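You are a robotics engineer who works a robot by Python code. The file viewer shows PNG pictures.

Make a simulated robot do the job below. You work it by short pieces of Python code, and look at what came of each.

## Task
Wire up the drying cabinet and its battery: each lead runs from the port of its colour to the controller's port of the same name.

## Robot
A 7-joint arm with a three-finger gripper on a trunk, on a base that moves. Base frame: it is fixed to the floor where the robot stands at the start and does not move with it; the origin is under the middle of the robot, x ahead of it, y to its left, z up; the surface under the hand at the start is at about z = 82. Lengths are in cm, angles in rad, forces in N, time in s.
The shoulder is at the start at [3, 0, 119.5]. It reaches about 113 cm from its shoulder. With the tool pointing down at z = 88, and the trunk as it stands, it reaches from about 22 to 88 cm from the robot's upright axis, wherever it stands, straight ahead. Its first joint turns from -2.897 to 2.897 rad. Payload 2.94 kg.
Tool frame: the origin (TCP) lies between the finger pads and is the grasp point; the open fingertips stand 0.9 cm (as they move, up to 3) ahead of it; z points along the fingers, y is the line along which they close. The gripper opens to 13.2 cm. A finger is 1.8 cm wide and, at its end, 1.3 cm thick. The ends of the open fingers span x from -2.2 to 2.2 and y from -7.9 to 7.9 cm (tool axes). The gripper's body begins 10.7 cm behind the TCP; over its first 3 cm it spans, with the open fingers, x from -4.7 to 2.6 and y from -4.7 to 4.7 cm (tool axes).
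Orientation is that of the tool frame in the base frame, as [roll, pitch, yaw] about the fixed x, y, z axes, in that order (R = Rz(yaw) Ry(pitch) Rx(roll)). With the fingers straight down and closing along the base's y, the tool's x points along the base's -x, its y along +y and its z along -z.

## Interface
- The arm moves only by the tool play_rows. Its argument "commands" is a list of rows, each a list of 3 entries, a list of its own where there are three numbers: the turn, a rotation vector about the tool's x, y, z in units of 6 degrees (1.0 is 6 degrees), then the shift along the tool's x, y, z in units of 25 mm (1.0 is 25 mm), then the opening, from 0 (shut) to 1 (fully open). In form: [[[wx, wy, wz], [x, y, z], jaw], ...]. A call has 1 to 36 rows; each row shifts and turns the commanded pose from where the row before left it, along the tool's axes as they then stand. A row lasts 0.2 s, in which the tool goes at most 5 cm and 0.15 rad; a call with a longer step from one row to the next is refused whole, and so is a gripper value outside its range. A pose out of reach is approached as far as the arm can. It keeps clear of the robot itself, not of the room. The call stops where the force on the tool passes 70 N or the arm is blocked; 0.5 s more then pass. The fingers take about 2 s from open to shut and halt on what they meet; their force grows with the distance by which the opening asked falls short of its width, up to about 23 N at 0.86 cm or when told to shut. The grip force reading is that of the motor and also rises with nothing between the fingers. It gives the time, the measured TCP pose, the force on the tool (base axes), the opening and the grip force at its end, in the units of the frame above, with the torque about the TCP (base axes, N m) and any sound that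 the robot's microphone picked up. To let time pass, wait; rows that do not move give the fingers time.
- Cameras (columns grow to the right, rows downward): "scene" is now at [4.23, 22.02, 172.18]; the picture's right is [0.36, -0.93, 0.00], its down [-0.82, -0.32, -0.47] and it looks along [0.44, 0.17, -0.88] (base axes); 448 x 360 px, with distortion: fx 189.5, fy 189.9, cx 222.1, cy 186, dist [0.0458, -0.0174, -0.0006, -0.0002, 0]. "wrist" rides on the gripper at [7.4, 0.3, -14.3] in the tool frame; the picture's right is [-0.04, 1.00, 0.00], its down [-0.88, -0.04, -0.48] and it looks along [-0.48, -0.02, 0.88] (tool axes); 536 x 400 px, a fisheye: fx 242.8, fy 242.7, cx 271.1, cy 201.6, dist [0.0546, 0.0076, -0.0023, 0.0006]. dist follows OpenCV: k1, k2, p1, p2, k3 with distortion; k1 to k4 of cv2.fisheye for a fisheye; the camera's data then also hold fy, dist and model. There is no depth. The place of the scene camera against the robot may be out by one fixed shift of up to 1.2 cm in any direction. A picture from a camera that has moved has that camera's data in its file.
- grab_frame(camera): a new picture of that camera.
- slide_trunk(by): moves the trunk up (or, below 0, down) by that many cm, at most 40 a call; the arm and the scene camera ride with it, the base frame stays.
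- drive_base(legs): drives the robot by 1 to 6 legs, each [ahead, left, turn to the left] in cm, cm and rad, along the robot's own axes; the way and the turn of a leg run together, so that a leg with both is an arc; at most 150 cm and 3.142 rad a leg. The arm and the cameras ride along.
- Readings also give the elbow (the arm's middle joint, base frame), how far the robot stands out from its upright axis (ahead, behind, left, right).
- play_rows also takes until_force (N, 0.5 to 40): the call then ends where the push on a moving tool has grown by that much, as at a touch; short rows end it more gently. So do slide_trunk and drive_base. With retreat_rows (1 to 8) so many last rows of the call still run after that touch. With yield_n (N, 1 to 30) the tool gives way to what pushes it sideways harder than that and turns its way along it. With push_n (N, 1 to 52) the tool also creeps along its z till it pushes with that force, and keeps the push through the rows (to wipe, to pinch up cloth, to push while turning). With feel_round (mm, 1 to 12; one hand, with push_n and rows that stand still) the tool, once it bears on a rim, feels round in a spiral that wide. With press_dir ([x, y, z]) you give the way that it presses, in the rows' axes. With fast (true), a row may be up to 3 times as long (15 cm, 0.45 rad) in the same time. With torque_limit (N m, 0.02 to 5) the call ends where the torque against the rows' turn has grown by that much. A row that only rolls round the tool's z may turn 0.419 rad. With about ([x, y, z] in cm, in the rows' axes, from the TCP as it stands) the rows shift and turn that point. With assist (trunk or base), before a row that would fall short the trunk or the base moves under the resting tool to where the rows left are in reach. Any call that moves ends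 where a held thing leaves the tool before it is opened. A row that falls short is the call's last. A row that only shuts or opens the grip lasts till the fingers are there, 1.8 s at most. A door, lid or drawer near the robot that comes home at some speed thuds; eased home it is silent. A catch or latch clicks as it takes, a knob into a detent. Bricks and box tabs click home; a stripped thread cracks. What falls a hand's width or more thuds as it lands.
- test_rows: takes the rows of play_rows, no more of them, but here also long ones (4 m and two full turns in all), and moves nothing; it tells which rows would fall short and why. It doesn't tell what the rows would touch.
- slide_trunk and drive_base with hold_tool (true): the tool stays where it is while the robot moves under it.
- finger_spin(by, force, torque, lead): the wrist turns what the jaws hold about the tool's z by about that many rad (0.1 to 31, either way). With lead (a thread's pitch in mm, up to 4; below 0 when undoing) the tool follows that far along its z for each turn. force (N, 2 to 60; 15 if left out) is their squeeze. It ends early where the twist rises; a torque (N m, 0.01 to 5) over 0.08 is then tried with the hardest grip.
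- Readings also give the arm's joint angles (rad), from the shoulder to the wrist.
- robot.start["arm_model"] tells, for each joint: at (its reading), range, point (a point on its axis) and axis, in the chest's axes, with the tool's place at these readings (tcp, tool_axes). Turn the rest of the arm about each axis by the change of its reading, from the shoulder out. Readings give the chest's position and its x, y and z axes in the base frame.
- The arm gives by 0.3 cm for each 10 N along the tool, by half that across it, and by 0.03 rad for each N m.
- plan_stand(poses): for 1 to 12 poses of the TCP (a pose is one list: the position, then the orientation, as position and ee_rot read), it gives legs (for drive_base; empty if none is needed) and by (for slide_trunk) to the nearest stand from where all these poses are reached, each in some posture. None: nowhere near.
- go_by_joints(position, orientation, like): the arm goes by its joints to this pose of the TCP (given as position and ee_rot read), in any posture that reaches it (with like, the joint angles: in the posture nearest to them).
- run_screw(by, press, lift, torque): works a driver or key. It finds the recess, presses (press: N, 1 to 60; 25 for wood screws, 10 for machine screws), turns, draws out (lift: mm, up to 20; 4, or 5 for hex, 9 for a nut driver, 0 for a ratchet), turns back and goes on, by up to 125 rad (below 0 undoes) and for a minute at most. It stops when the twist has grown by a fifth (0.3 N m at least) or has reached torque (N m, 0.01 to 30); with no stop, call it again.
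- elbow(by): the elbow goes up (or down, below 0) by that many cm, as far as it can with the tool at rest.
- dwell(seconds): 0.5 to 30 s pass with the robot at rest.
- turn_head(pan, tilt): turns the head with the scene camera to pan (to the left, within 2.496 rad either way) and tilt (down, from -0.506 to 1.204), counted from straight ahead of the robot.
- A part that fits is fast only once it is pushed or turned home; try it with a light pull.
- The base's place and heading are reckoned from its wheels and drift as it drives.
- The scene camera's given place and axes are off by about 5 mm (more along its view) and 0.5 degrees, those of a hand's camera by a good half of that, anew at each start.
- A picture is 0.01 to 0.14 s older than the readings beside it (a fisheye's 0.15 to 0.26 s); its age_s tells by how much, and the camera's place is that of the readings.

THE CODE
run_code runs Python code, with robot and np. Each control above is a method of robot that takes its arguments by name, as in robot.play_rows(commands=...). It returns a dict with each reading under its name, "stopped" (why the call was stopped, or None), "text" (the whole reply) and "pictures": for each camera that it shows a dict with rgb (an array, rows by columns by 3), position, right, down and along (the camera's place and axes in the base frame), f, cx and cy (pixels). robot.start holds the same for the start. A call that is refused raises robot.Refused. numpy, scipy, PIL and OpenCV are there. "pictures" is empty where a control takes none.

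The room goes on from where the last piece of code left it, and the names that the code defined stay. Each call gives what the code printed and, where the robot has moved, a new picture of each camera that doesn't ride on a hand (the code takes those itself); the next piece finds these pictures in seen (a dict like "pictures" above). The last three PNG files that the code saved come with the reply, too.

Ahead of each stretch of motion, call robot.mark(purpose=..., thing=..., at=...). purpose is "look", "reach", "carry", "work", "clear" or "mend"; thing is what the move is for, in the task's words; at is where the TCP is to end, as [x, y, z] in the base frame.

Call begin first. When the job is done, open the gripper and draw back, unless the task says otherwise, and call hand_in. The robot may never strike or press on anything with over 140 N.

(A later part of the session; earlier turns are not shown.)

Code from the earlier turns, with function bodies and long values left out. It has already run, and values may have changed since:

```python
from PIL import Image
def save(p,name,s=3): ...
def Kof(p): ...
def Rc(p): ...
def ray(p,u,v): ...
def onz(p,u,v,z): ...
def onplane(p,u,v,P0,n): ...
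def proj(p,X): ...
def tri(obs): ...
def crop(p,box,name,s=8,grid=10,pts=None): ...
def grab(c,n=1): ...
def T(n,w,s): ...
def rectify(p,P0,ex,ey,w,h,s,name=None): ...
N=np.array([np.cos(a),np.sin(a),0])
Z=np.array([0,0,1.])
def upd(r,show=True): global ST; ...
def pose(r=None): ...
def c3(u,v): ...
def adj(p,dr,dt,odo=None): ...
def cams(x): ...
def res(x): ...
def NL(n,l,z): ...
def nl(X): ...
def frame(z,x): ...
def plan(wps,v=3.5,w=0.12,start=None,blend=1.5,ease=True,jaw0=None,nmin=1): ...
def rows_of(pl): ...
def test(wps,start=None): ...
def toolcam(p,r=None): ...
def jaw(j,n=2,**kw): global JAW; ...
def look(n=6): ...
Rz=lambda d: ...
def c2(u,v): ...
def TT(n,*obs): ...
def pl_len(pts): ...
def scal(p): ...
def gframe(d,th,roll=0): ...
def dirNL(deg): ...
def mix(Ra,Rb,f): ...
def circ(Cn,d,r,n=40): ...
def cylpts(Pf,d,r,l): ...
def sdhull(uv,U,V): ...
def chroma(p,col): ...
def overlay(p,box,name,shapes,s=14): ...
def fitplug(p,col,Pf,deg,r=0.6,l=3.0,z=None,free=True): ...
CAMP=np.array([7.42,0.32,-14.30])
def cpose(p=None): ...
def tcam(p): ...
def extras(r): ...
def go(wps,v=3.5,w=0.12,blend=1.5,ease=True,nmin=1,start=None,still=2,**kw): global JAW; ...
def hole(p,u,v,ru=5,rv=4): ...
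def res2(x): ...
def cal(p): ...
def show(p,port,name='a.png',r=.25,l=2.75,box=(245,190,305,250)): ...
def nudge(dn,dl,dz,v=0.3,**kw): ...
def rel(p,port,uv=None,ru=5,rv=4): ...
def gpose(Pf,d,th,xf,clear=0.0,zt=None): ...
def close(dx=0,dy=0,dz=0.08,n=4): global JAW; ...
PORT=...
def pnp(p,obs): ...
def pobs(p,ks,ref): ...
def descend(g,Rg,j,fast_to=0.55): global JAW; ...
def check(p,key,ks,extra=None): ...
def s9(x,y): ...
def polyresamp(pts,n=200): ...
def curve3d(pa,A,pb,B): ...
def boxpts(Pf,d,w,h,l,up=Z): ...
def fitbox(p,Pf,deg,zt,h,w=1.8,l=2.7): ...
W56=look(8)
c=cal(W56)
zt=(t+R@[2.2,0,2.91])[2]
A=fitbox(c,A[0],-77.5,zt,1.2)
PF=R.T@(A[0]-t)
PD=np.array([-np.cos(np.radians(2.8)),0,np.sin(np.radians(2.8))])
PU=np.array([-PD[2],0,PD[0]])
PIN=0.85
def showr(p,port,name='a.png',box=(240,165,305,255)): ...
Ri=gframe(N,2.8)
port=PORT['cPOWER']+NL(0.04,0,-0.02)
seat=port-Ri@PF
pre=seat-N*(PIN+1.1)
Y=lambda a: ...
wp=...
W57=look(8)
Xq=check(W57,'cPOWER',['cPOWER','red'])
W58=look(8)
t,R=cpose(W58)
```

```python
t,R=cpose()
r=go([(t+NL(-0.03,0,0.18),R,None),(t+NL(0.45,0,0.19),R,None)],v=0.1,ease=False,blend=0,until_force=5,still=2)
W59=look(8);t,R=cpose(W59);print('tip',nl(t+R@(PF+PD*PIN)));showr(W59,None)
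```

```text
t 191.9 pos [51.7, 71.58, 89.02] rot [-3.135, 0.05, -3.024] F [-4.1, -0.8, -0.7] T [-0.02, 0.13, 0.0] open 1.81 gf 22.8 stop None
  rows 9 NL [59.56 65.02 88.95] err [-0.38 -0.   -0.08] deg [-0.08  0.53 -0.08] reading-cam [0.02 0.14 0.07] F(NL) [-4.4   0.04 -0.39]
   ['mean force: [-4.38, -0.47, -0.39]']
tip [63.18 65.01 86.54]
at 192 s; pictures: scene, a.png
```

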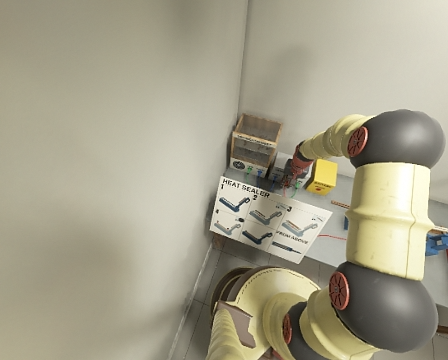

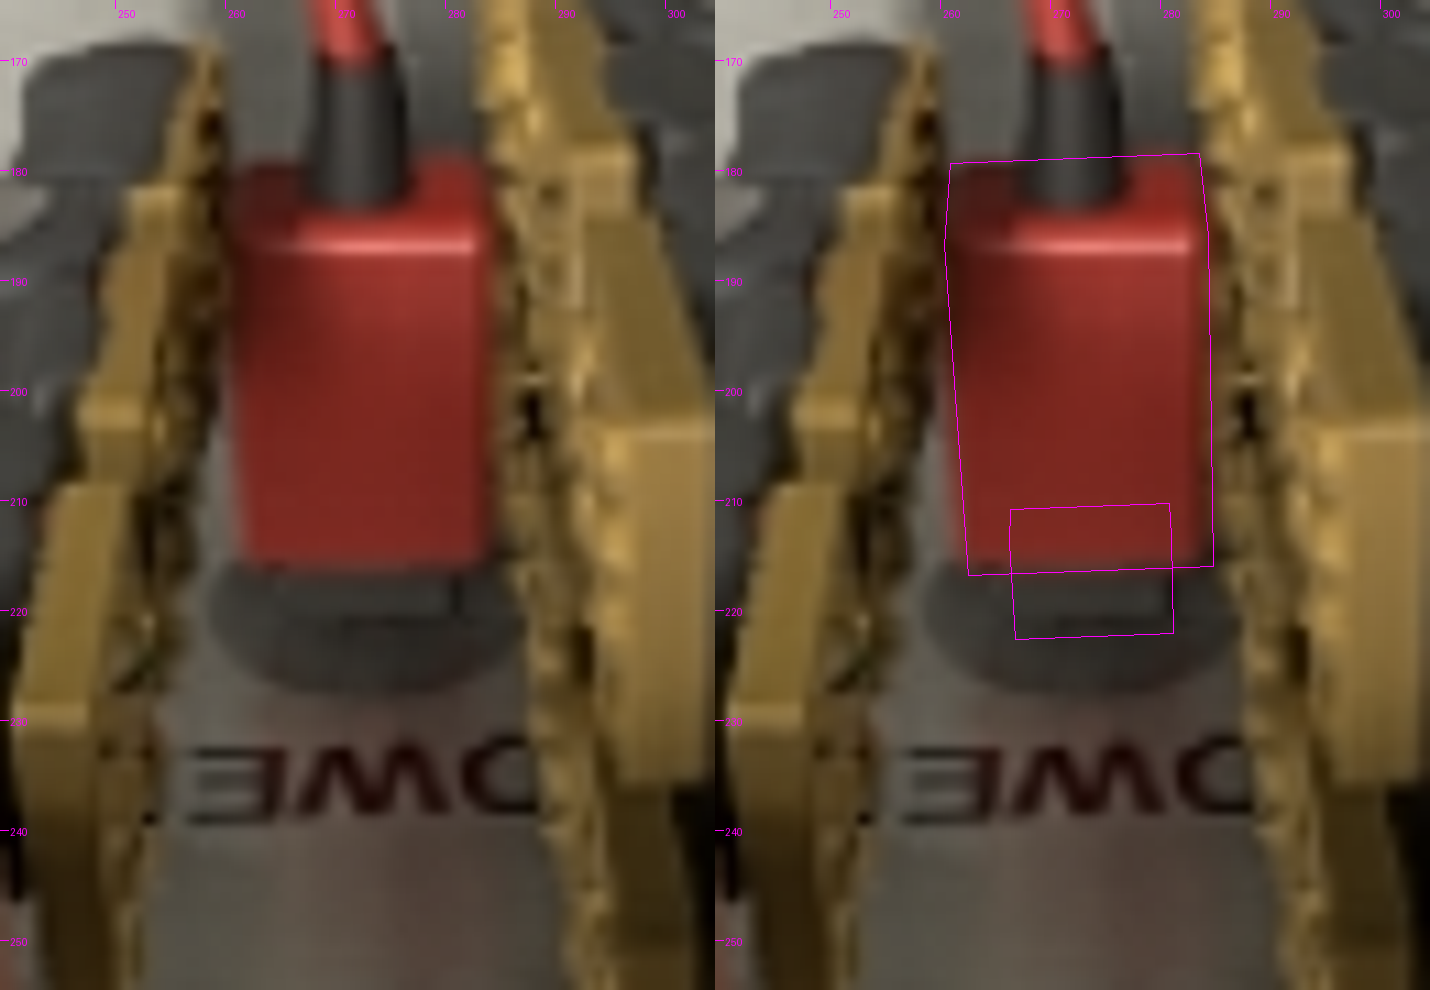

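```python
r=nudge(1.0,0,0,v=0.13,until_force=11)
W60=look(8);t,R=cpose(W60);print('tip',nl(t+R@(PF+PD*PIN)));showr(W60,t+R@PF)
```

```text
t 194.1 pos [52.34, 71.64, 88.93] rot [-3.134, 0.044, -3.023] F [-11.8, -0.5, 3.0] T [-0.01, 0.14, 0.04] open 1.81 gf 22.6 stop None
  rows 10 NL [60.25 65.06 88.98] err [-0.31  0.04  0.03] deg [-0.    0.26  0.18] reading-cam [-0.03  0.09 -0.05] F(NL) [-12.61   0.75   4.36]
   ['mean force: [-12.61, -0.7, 4.36]', 'heard: snap']
tip [63.87 65.06 86.56]
at 194 s; pictures: scene, a.png
```

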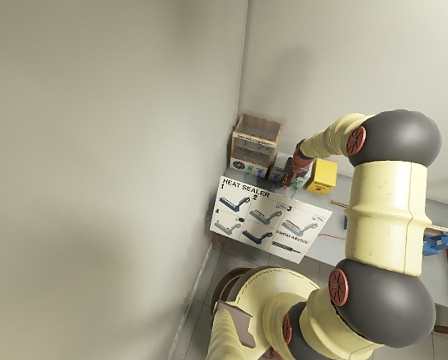

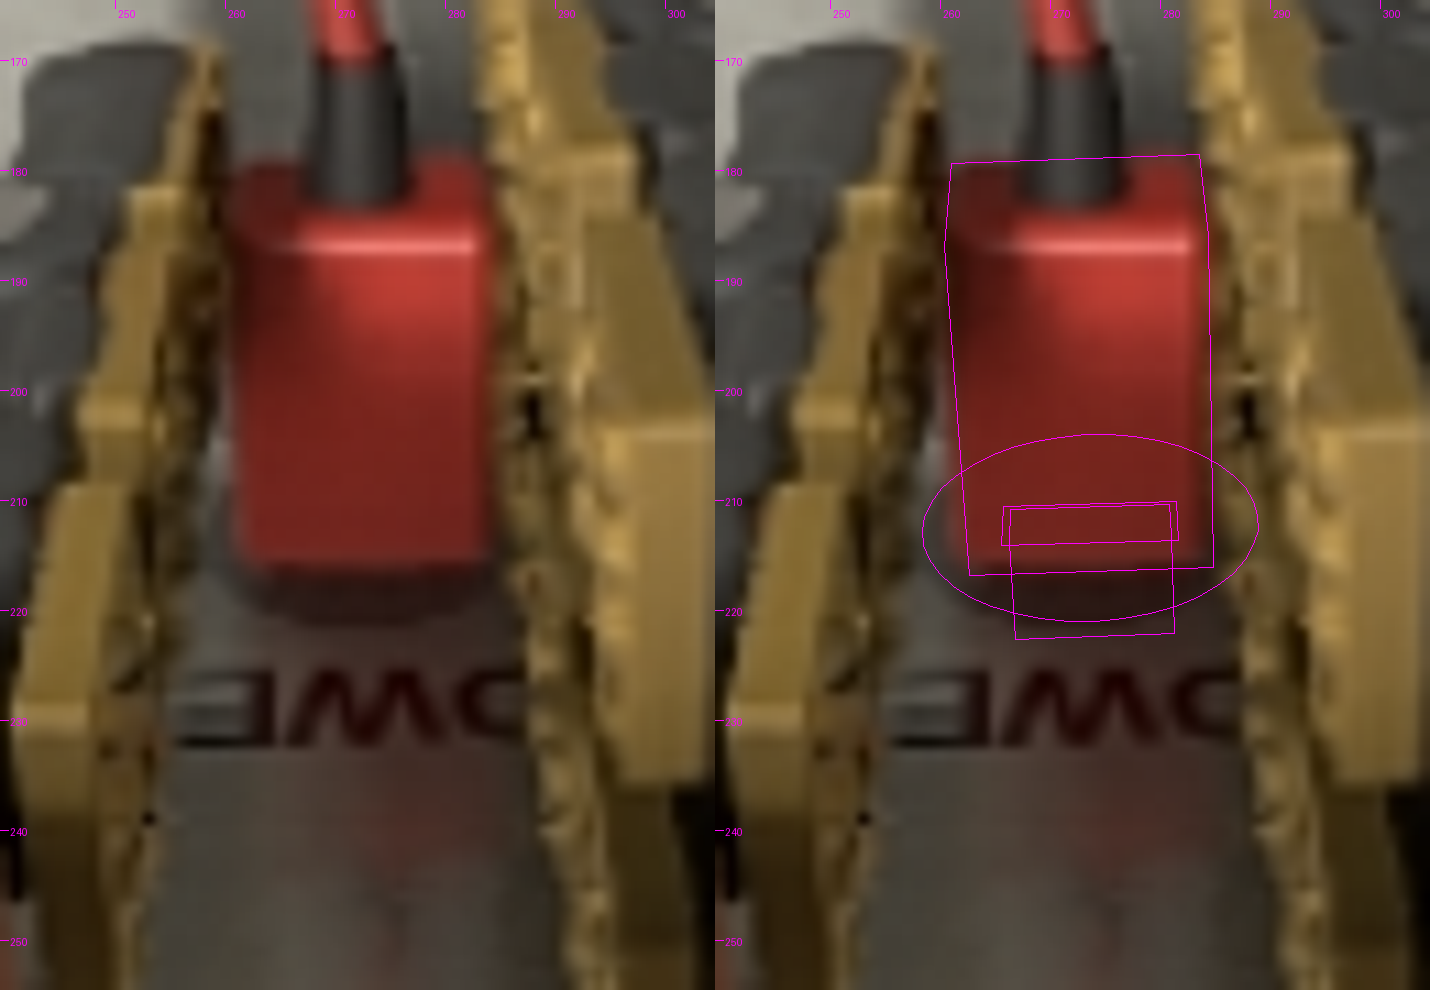

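```python
r=nudge(-0.72,0,0.0,v=0.2,still=3)
W61=look(6);t,R=cpose(W61);showr(W61,t+R@PF)
S61=scal(grab('scene',6));crop(S61,(280,170,380,270),'b.png',8)
for uv in [(325,235),(345,239.5)]: print(nl(onz(S61,*uv,82.3)))
```

```text
t 195.6 pos [52.32, 71.64, 88.89] rot [-3.136, 0.055, -3.027] F [4.2, 0.7, -2.3] T [0.02, -0.01, -0.02] open 1.81 gf 23.1 stop None
  rows 7 NL [60.3  65.15 89.01] err [0.76 0.1  0.03] deg [ 0.05 -0.76 -0.08] reading-cam [-0.09 -0.   -0.12] F(NL) [ 2.41  0.69 -2.34]
   ['mean force: [2.32, 0.96, -2.34]']
[42.28 41.53 82.3 ]
[43.37 32.81 82.3 ]
at 196 s; pictures: scene, a.png, b.png
```

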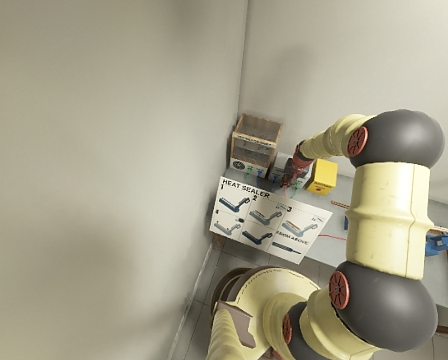

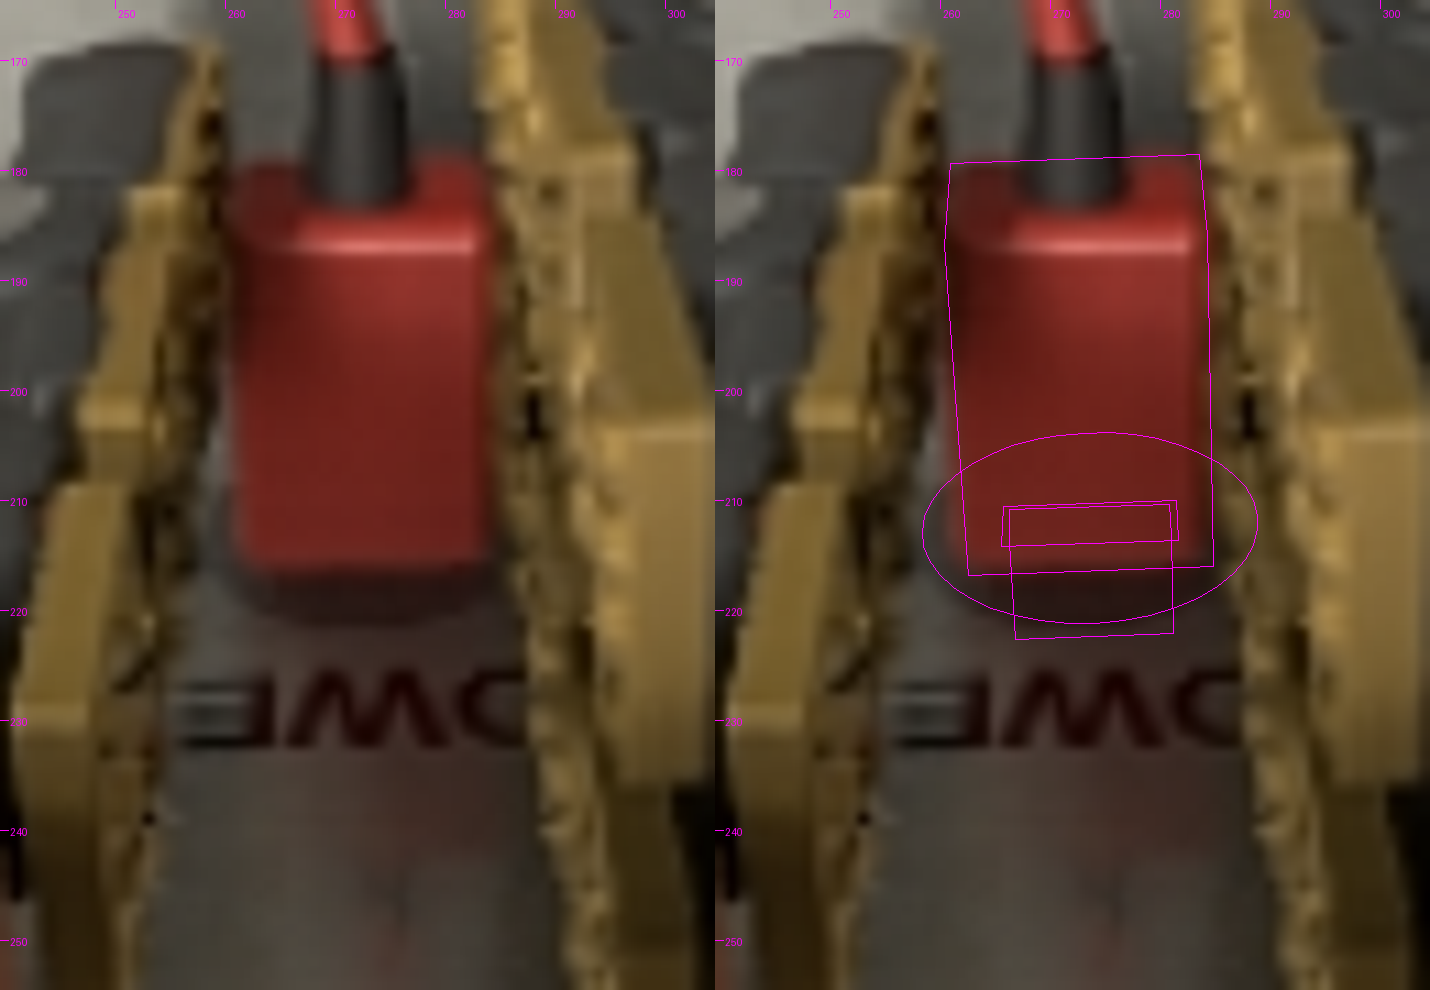

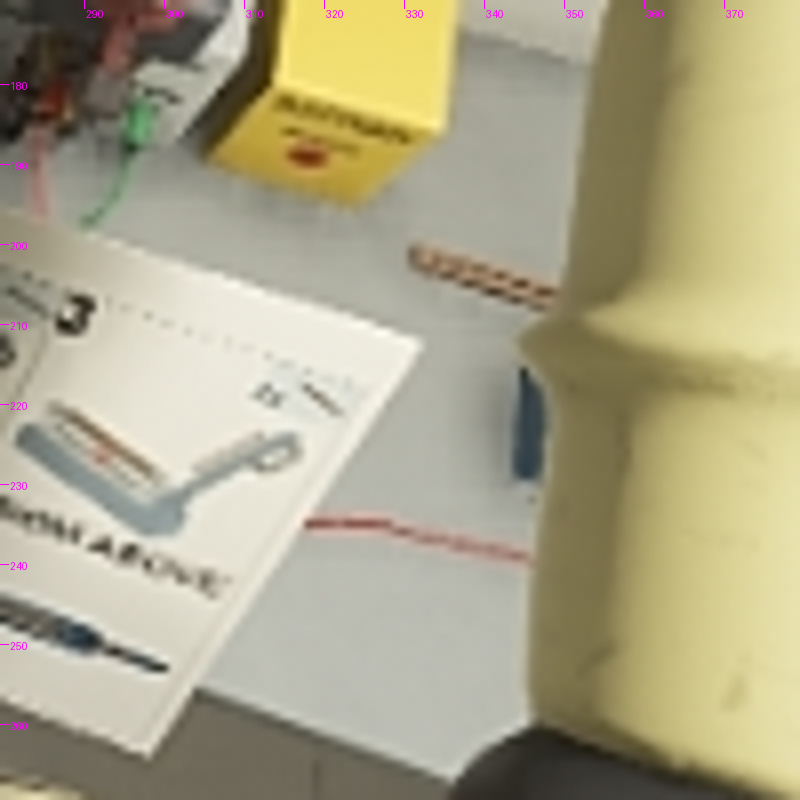

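```python
ZT=81.95
g,Rg=gpose(NL(43.5,26.6,82.5),dirNL(-85),3,2.5)
wp=[(t+NL(-1.0,0,3),None,None),(NL(58,63,96),None,None),(NL(55.5,48,98),mix(R,Rg,.65),None),(NL(44.5,35,96.5),Rg,None),(g+NL(-0.3,0.3,6),Rg,0.22)]
robot.mark(purpose='clear',thing='red plug in the controller POWER port',at=wp[0][0].tolist())
r=jaw(0.22,1)
robot.mark(purpose='reach',thing='red lead, second plug',at=g.tolist())
r=go(wp,v=3.3,blend=0.9,still=4,start=(t+NL(-0.15,0,0.05),R))
W62=look(8);save(W62,'w.png',3)
```

```text
t 197.0 pos [52.2, 71.74, 88.91] rot [-3.136, 0.054, -3.026] F [-0.5, 0.1, 0.0] T [0.02, -0.03, -0.02] open 2.9 gf 0.1 stop None
t 202.7 pos [38.88, 34.45, 90.66] rot [-3.141, 0.045, 1.769] F [-0.7, 0.3, 0.6] T [0.0, 0.01, 0.03] open 2.9 gf 0.0 stop None
  rows 24 NL [42.66 29.76 90.79] err [-0.31  0.24 -0.2 ] deg [ 0.59  0.17 -0.28] reading-cam [-0.08 -0.01 -0.13] F(NL) [-0.08 -0.08 -0.14]
   ['mean force: [-0.07, -0.09, -0.14]']
at 203 s; pictures: scene, w.png
```

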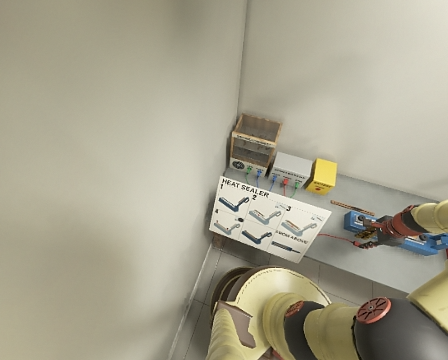

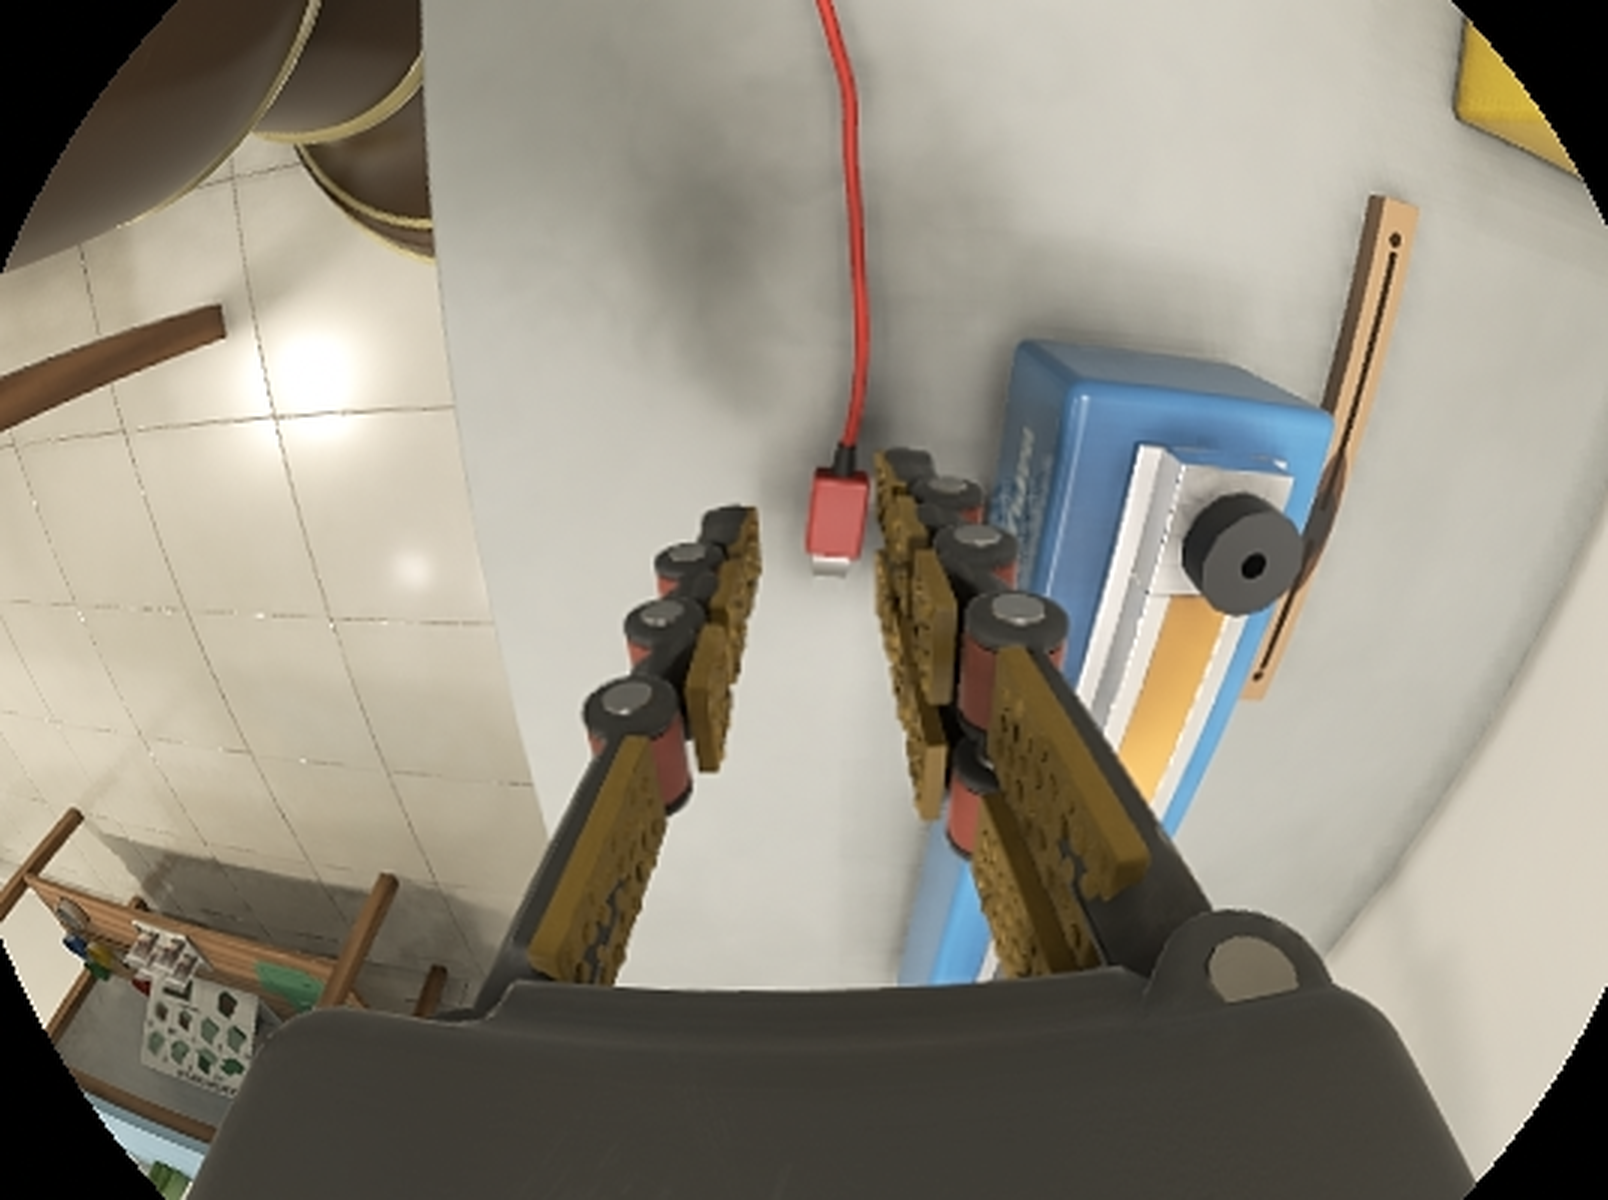

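```python
c=cal(W62)
A=fitbox(c,onz(c,277,184,ZT+.5),-94,ZT,1.1)
g,Rg=gpose(A[0],dirNL(A[1]),3,2.5)
st=cpose()
r=go([(g+Z*3.2,Rg,0.21),(g+Z*1.7,Rg,0.21)],v=1.4,w=0.08,blend=0.8,still=3)
W63=look(6);c=cal(W63);t,R=cpose(W63)
A=fitbox(c,A[0],A[1],ZT,1.1);print(R.T@(A[0]-t))
g,Rg=gpose(A[0],dirNL(A[1]),3,2.5)
p1=plan([(g+Z*0.6,Rg,0.2)],v=0.35,w=0.04,start=(t,R),blend=0.7,ease=False)
p2=plan([(g+Z*0.45,Rg,0.17),(g-Z*0.6,Rg,0.17)],v=0.15,start=p1[1][-1][:2],blend=0,ease=False,jaw0=0.2)
r=upd(robot.play_rows(commands=rows_of(p1)+rows_of(p2),until_force=2.5));JAW=0.17;extras(r)
W64=look(8);c=cal(W64);t,R=cpose(W64)
zt=(t+R@[2.2,0,2.94])[2];print('table',zt)
A=fitbox(c,A[0],A[1],zt,1.2);print(R.T@(A[0]-t),R.T@dirNL(A[1]))
overlay(c,(235,145,310,230),'a.png',[boxpts(A[0],dirNL(A[1]),1.7,1.2,2.6)],12)
```

```text
box fit h 1.1 [ 43.3   26.68 -93.92   1.82   2.53] rms 0.0621
t 204.5 pos [39.8, 33.91, 86.74] rot [-3.138, 0.058, 1.618] F [-0.5, 0.1, -0.3] T [-0.02, 0.0, 0.01] open 2.9 gf 0.0 stop None
  rows 9 NL [43.49 29.08 86.74] err [ 0.01 -0.22  0.05] deg [-0.34  0.19 -0.  ] reading-cam [-0.05  0.03  0.  ] F(NL) [-0.24  0.06 -0.58]
   ['mean force: [-0.25, 0.03, -0.58]']
box fit h 1.1 [ 43.35  26.5  -94.13   1.81   2.53] rms 0.1145
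[-2.34  0.06  4.38]
t 207.0 pos [39.83, 34.0, 85.1] rot [3.14, 0.053, 1.618] F [0.2, -0.7, 0.3] T [0.03, 0.04, -0.01] open 2.21 gf 0.1 stop stopped in row 10: the force on the tool changed by as much as was asked; the commanded pose now lies on the row's line, as far along as the tool got
table 82.08042944576874
box fit h 1.2 [ 43.31  26.54 -94.43   1.82   2.42] rms 0.1085
[-2.38 -0.08  2.58] [-1.   -0.01  0.05]
at 207 s; pictures: scene, a.png
```

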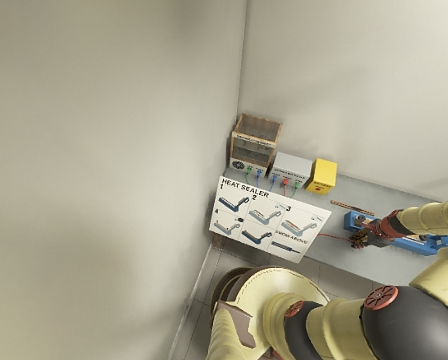

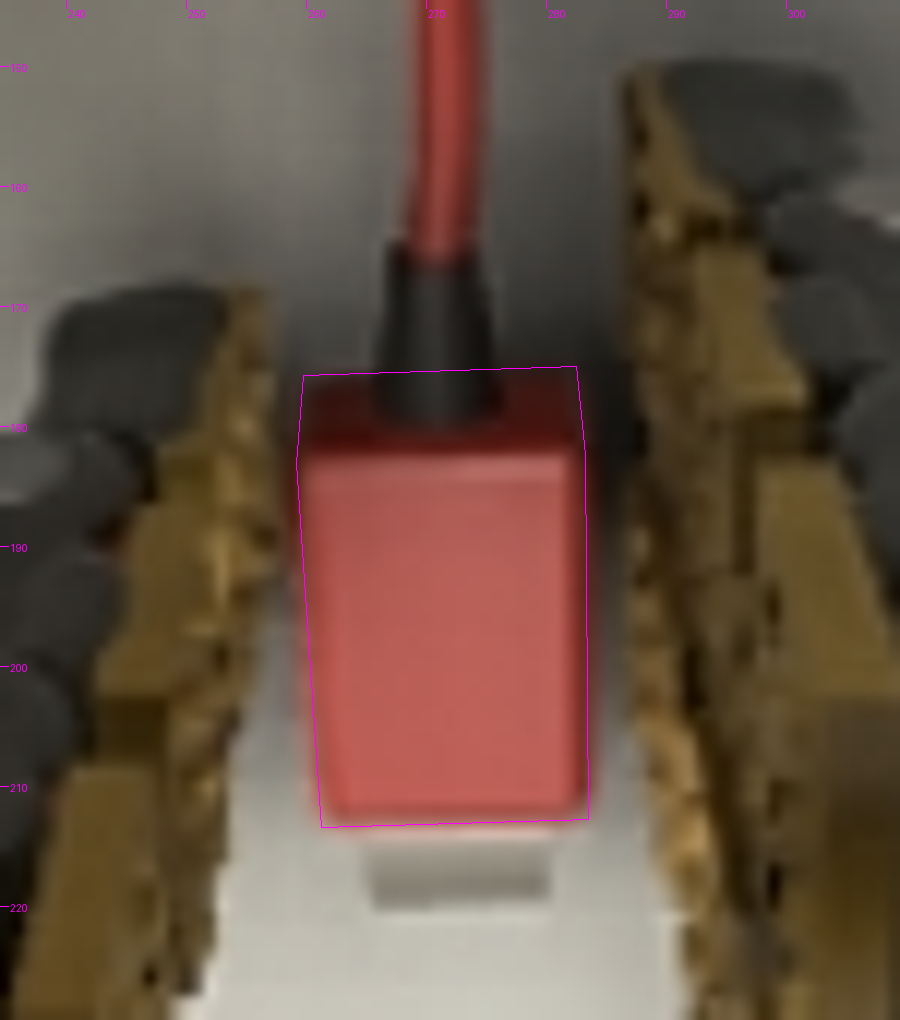

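```python
r=close(0.12,-0.06,0.07)
W65=look(8);c=cal(W65);t,R=cpose(W65)
zt=(t+R@[2.2,0,2.91])[2];print('table',zt)
A=fitbox(c,A[0],A[1],zt,1.2);PF=R.T@(A[0]-t);print(PF,R.T@dirNL(A[1]))
PF=PF+(PF-CAMP)/np.linalg.norm(PF-CAMP)*0.18
PD=np.array([-np.cos(np.radians(3)),0,np.sin(np.radians(3))]);PU=np.array([-PD[2],0,PD[0]])
if 1.6<r['opening']<1.95:
    Ri=gframe(N,3);port=PORT['red']+NL(0.03,0,-0.03)
    seat=port-Ri@PF;pre=seat-N*(PIN+1.1)
    robot.mark(purpose='carry',thing='red lead, to the battery POWER port',at=seat.tolist())
    Y=lambda a:gframe(dirNL(a),3)
    wp=[(t+NL(-0.2,1,4),R,None),(NL(44,37,93),Y(-78),None),(NL(51,43,93),Y(-42),None),(NL(56.3,48.6,90),Ri,None),(pre,Ri,None)]
    r=go(wp,v=2.6,w=0.12,blend=1.0,still=5)
    W66=look(8);save(W66,'w.png',2);Xq=rel(W66,port,ru=10,rv=4);showr(W66,Xq)
```

```text
t 208.1 pos [39.92, 34.13, 84.89] rot [3.14, 0.053, 1.618] F [-0.6, -1.1, 0.6] T [-0.03, -0.03, 0.01] open 1.78 gf 22.7 stop None
   ['mean force: [0.32, -0.16, 0.95]']
table 81.90875680000458
box fit h 1.2 [ 43.4   26.7  -94.58   1.83   2.41] rms 0.1089
[-2.56 -0.04  2.54] [-1.   -0.01  0.05]
t 213.6 pos [52.67, 55.41, 89.02] rot [-3.14, 0.056, -3.034] F [0.8, 0.4, -0.5] T [0.01, -0.01, 0.02] open 1.78 gf 22.7 stop None
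  rows 24 NL [58.6  48.99 88.87] err [ 0.11 -0.1  -0.09] deg [-0.17 -0.15 -0.38] reading-cam [ 0.09 -0.    0.15] F(NL) [ 0.05  0.08 -0.22]
   ['mean force: [0.04, 0.09, -0.22]']
hole px [274.7 229.7] port-tip: byN [0.99 0.07 0.07] byz [0.98 0.07 0.08] near [0.98 0.07 0.07] port [63.22 48.99 86.4 ]
at 214 s; pictures: scene, w.png, a.png
```

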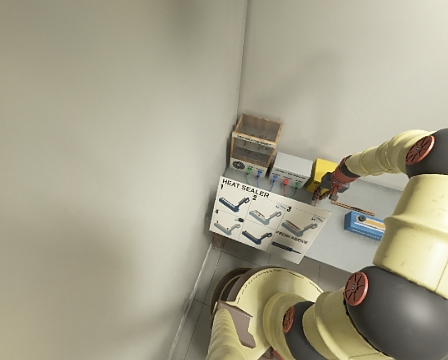

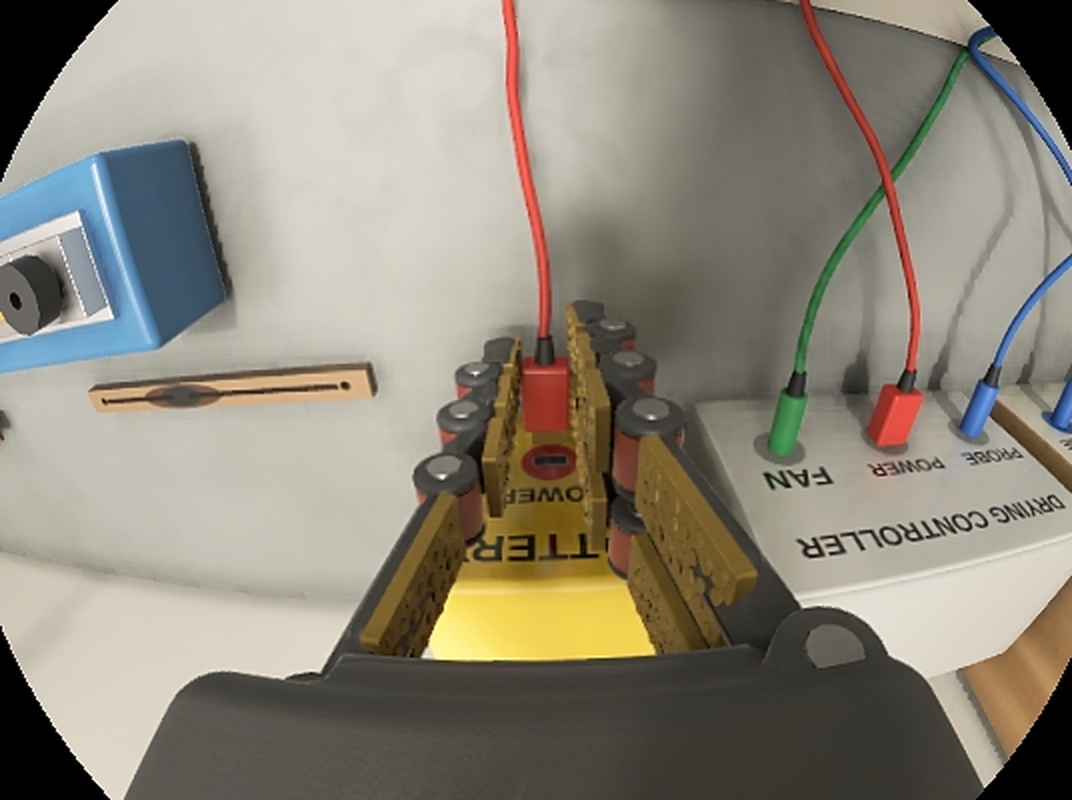

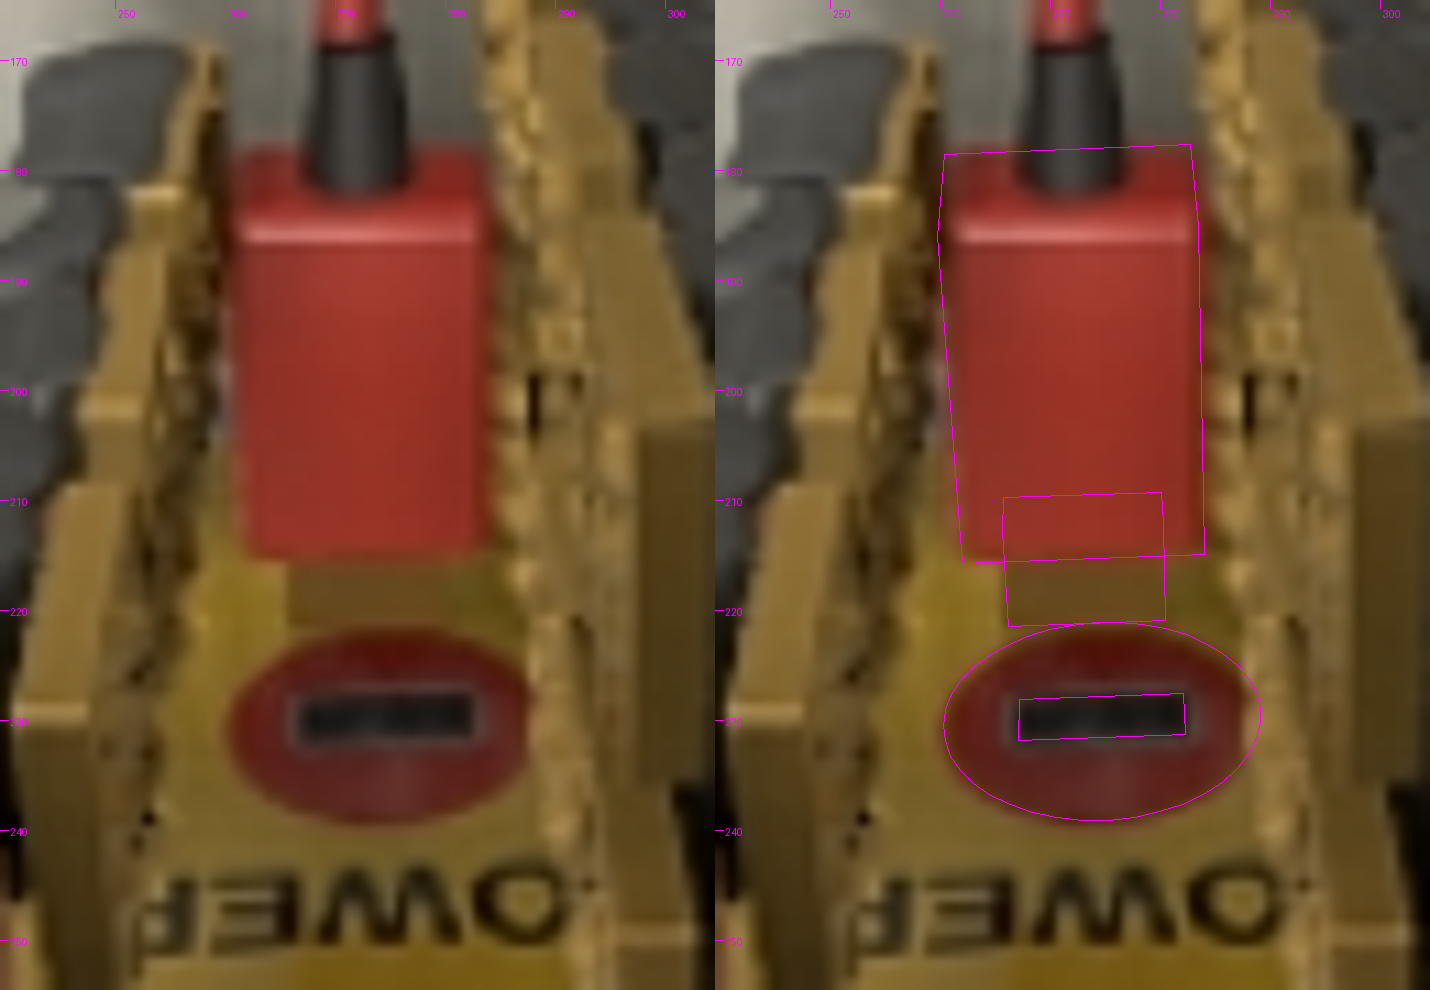

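```python
robot.mark(purpose='work',thing='red plug into the battery POWER port',at=seat.tolist())
t,R=cpose()
r=go([(t+NL(0.4,0.04,0.05),R,None),(t+NL(1.4,0.04,0.05),R,None)],v=0.14,ease=False,blend=0,until_force=5)
W67=look(8);t,R=cpose(W67);print('tip',nl(t+R@(PF+PD*PIN)));showr(W67,None)
```

```text
t 216.5 pos [53.5, 55.45, 89.03] rot [-3.137, 0.048, -3.036] F [-2.3, -0.4, 0.5] T [-0.02, 0.05, -0.02] open 1.78 gf 22.5 stop stopped in row 12: the force on the tool changed by as much as was asked; the commanded pose now lies on the row's line, as far along as the tool got
  rows 13 NL [59.62 48.8  89.01] err [-0.38 -0.23  0.09] deg [-0.09  0.48 -0.13] reading-cam [-0.1   0.14  0.02] F(NL) [-2.33 -0.13  0.5 ]
tip [63.24 48.71 86.44]
at 216 s; pictures: scene, a.png
```

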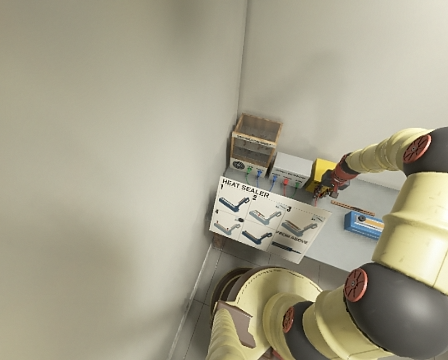

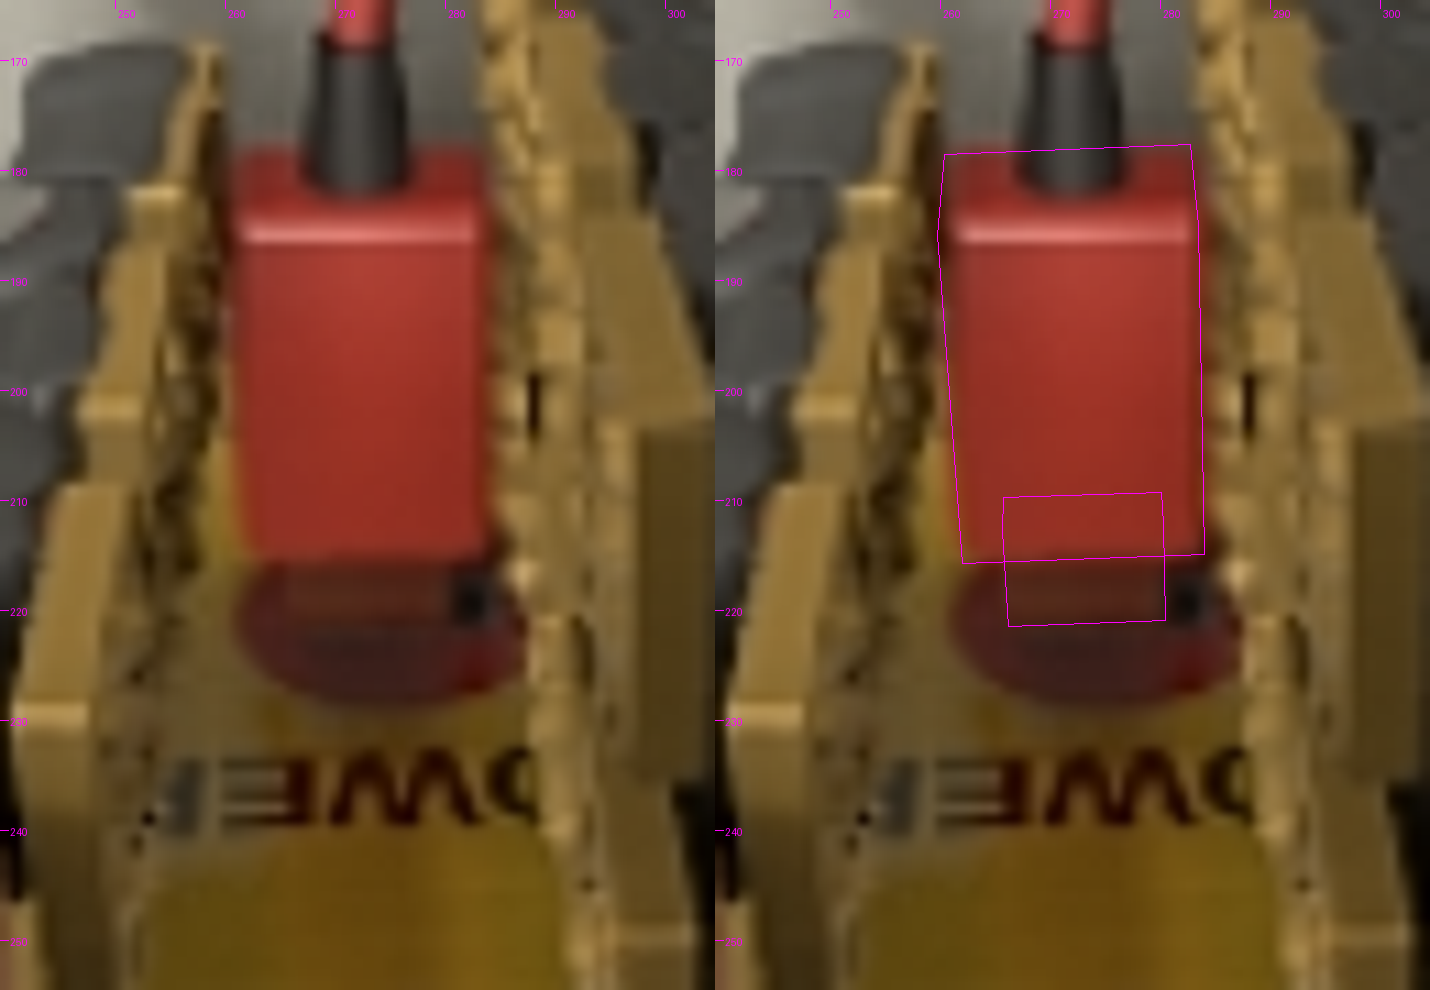

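```python
t,R=cpose()
r=go([(t+NL(-0.08,0.2,0),R,None),(t+NL(0.42,0.22,0),R,None)],v=0.1,ease=False,blend=0,until_force=5,still=2)
W68=look(8);t,R=cpose(W68);print('tip',nl(t+R@(PF+PD*PIN)));showr(W68,None)
```

```text
t 218.6 pos [53.77, 55.77, 88.94] rot [-3.137, 0.043, -3.034] F [-5.5, 0.0, 0.2] T [-0.02, 0.13, 0.03] open 1.78 gf 23.0 stop None
  rows 10 NL [59.87 49.12 88.96] err [-0.17  0.1  -0.05] deg [-0.03  0.32  0.11] reading-cam [-0.05  0.1  -0.02] F(NL) [-4.9  -0.27 -0.33]
   ['mean force: [-4.84, -0.83, -0.33]']
tip [63.48 49.04 86.36]
at 219 s; pictures: scene, a.png
```

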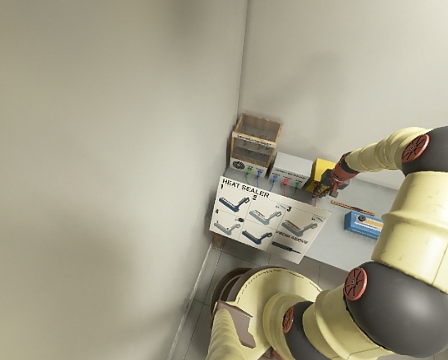

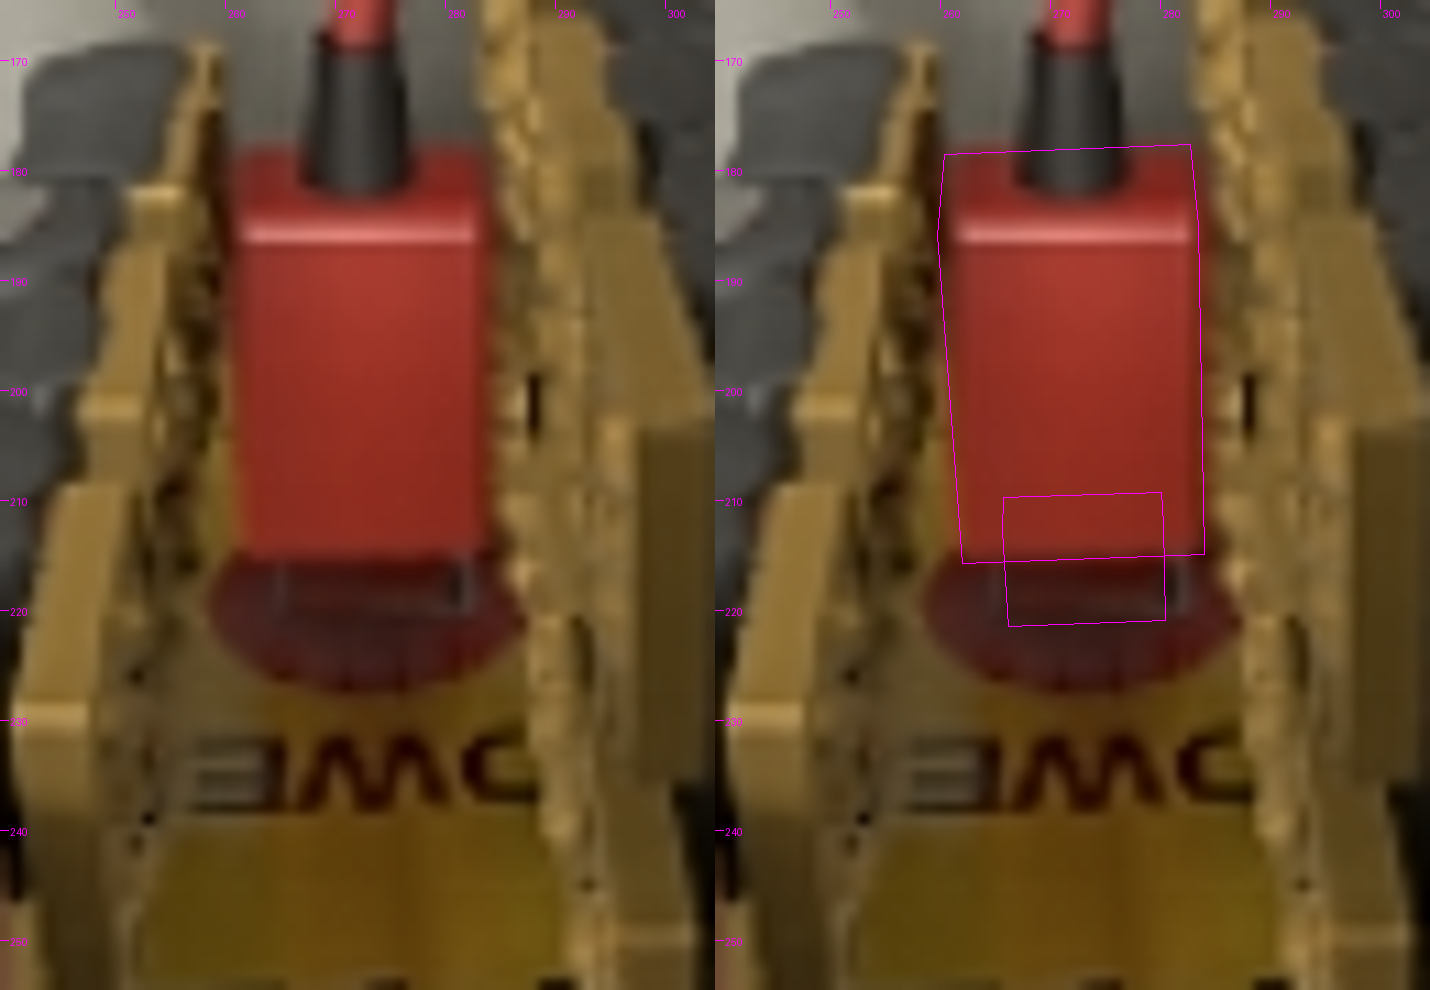

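```python
r=nudge(1.0,0,0.02,v=0.13,until_force=11)
W69=look(8);t,R=cpose(W69);print('front',nl(t+R@PF));showr(W69,t+R@PF)
if 'snap' in r['text']:
    r=nudge(-0.72,0,-0.02,v=0.2,still=3)
    W70=look(8);t,R=cpose(W70);showr(W70,t+R@PF,'b.png');save(W70,'w.png',3)
```

```text
t 220.8 pos [54.39, 55.75, 89.06] rot [-3.139, 0.034, -3.034] F [-10.8, -2.7, 1.5] T [-0.02, 0.25, -0.03] open 1.78 gf 23.0 stop None
  rows 10 NL [60.5  49.08 88.97] err [-0.37 -0.04 -0.01] deg [0.09 0.41 0.09] reading-cam [-0.06  0.05  0.09] F(NL) [-12.02  -0.16   0.8 ]
   ['mean force: [-11.92, -1.54, 0.8]', 'heard: snap']
front [63.24 49.01 86.36]
t 222.3 pos [54.36, 55.74, 89.02] rot [-3.137, 0.047, -3.031] F [2.6, 1.9, -2.7] T [0.0, 0.01, 0.05] open 1.78 gf 23.1 stop None
  rows 7 NL [60.56 49.1  88.94] err [ 0.78  0.02 -0.01] deg [-0.02 -0.77  0.02] reading-cam [-0.15  0.02  0.08] F(NL) [ 1.27  1.34 -1.55]
   ['mean force: [1.11, 1.48, -1.55]']
at 222 s; pictures: scene, a.png, b.png, w.png
```

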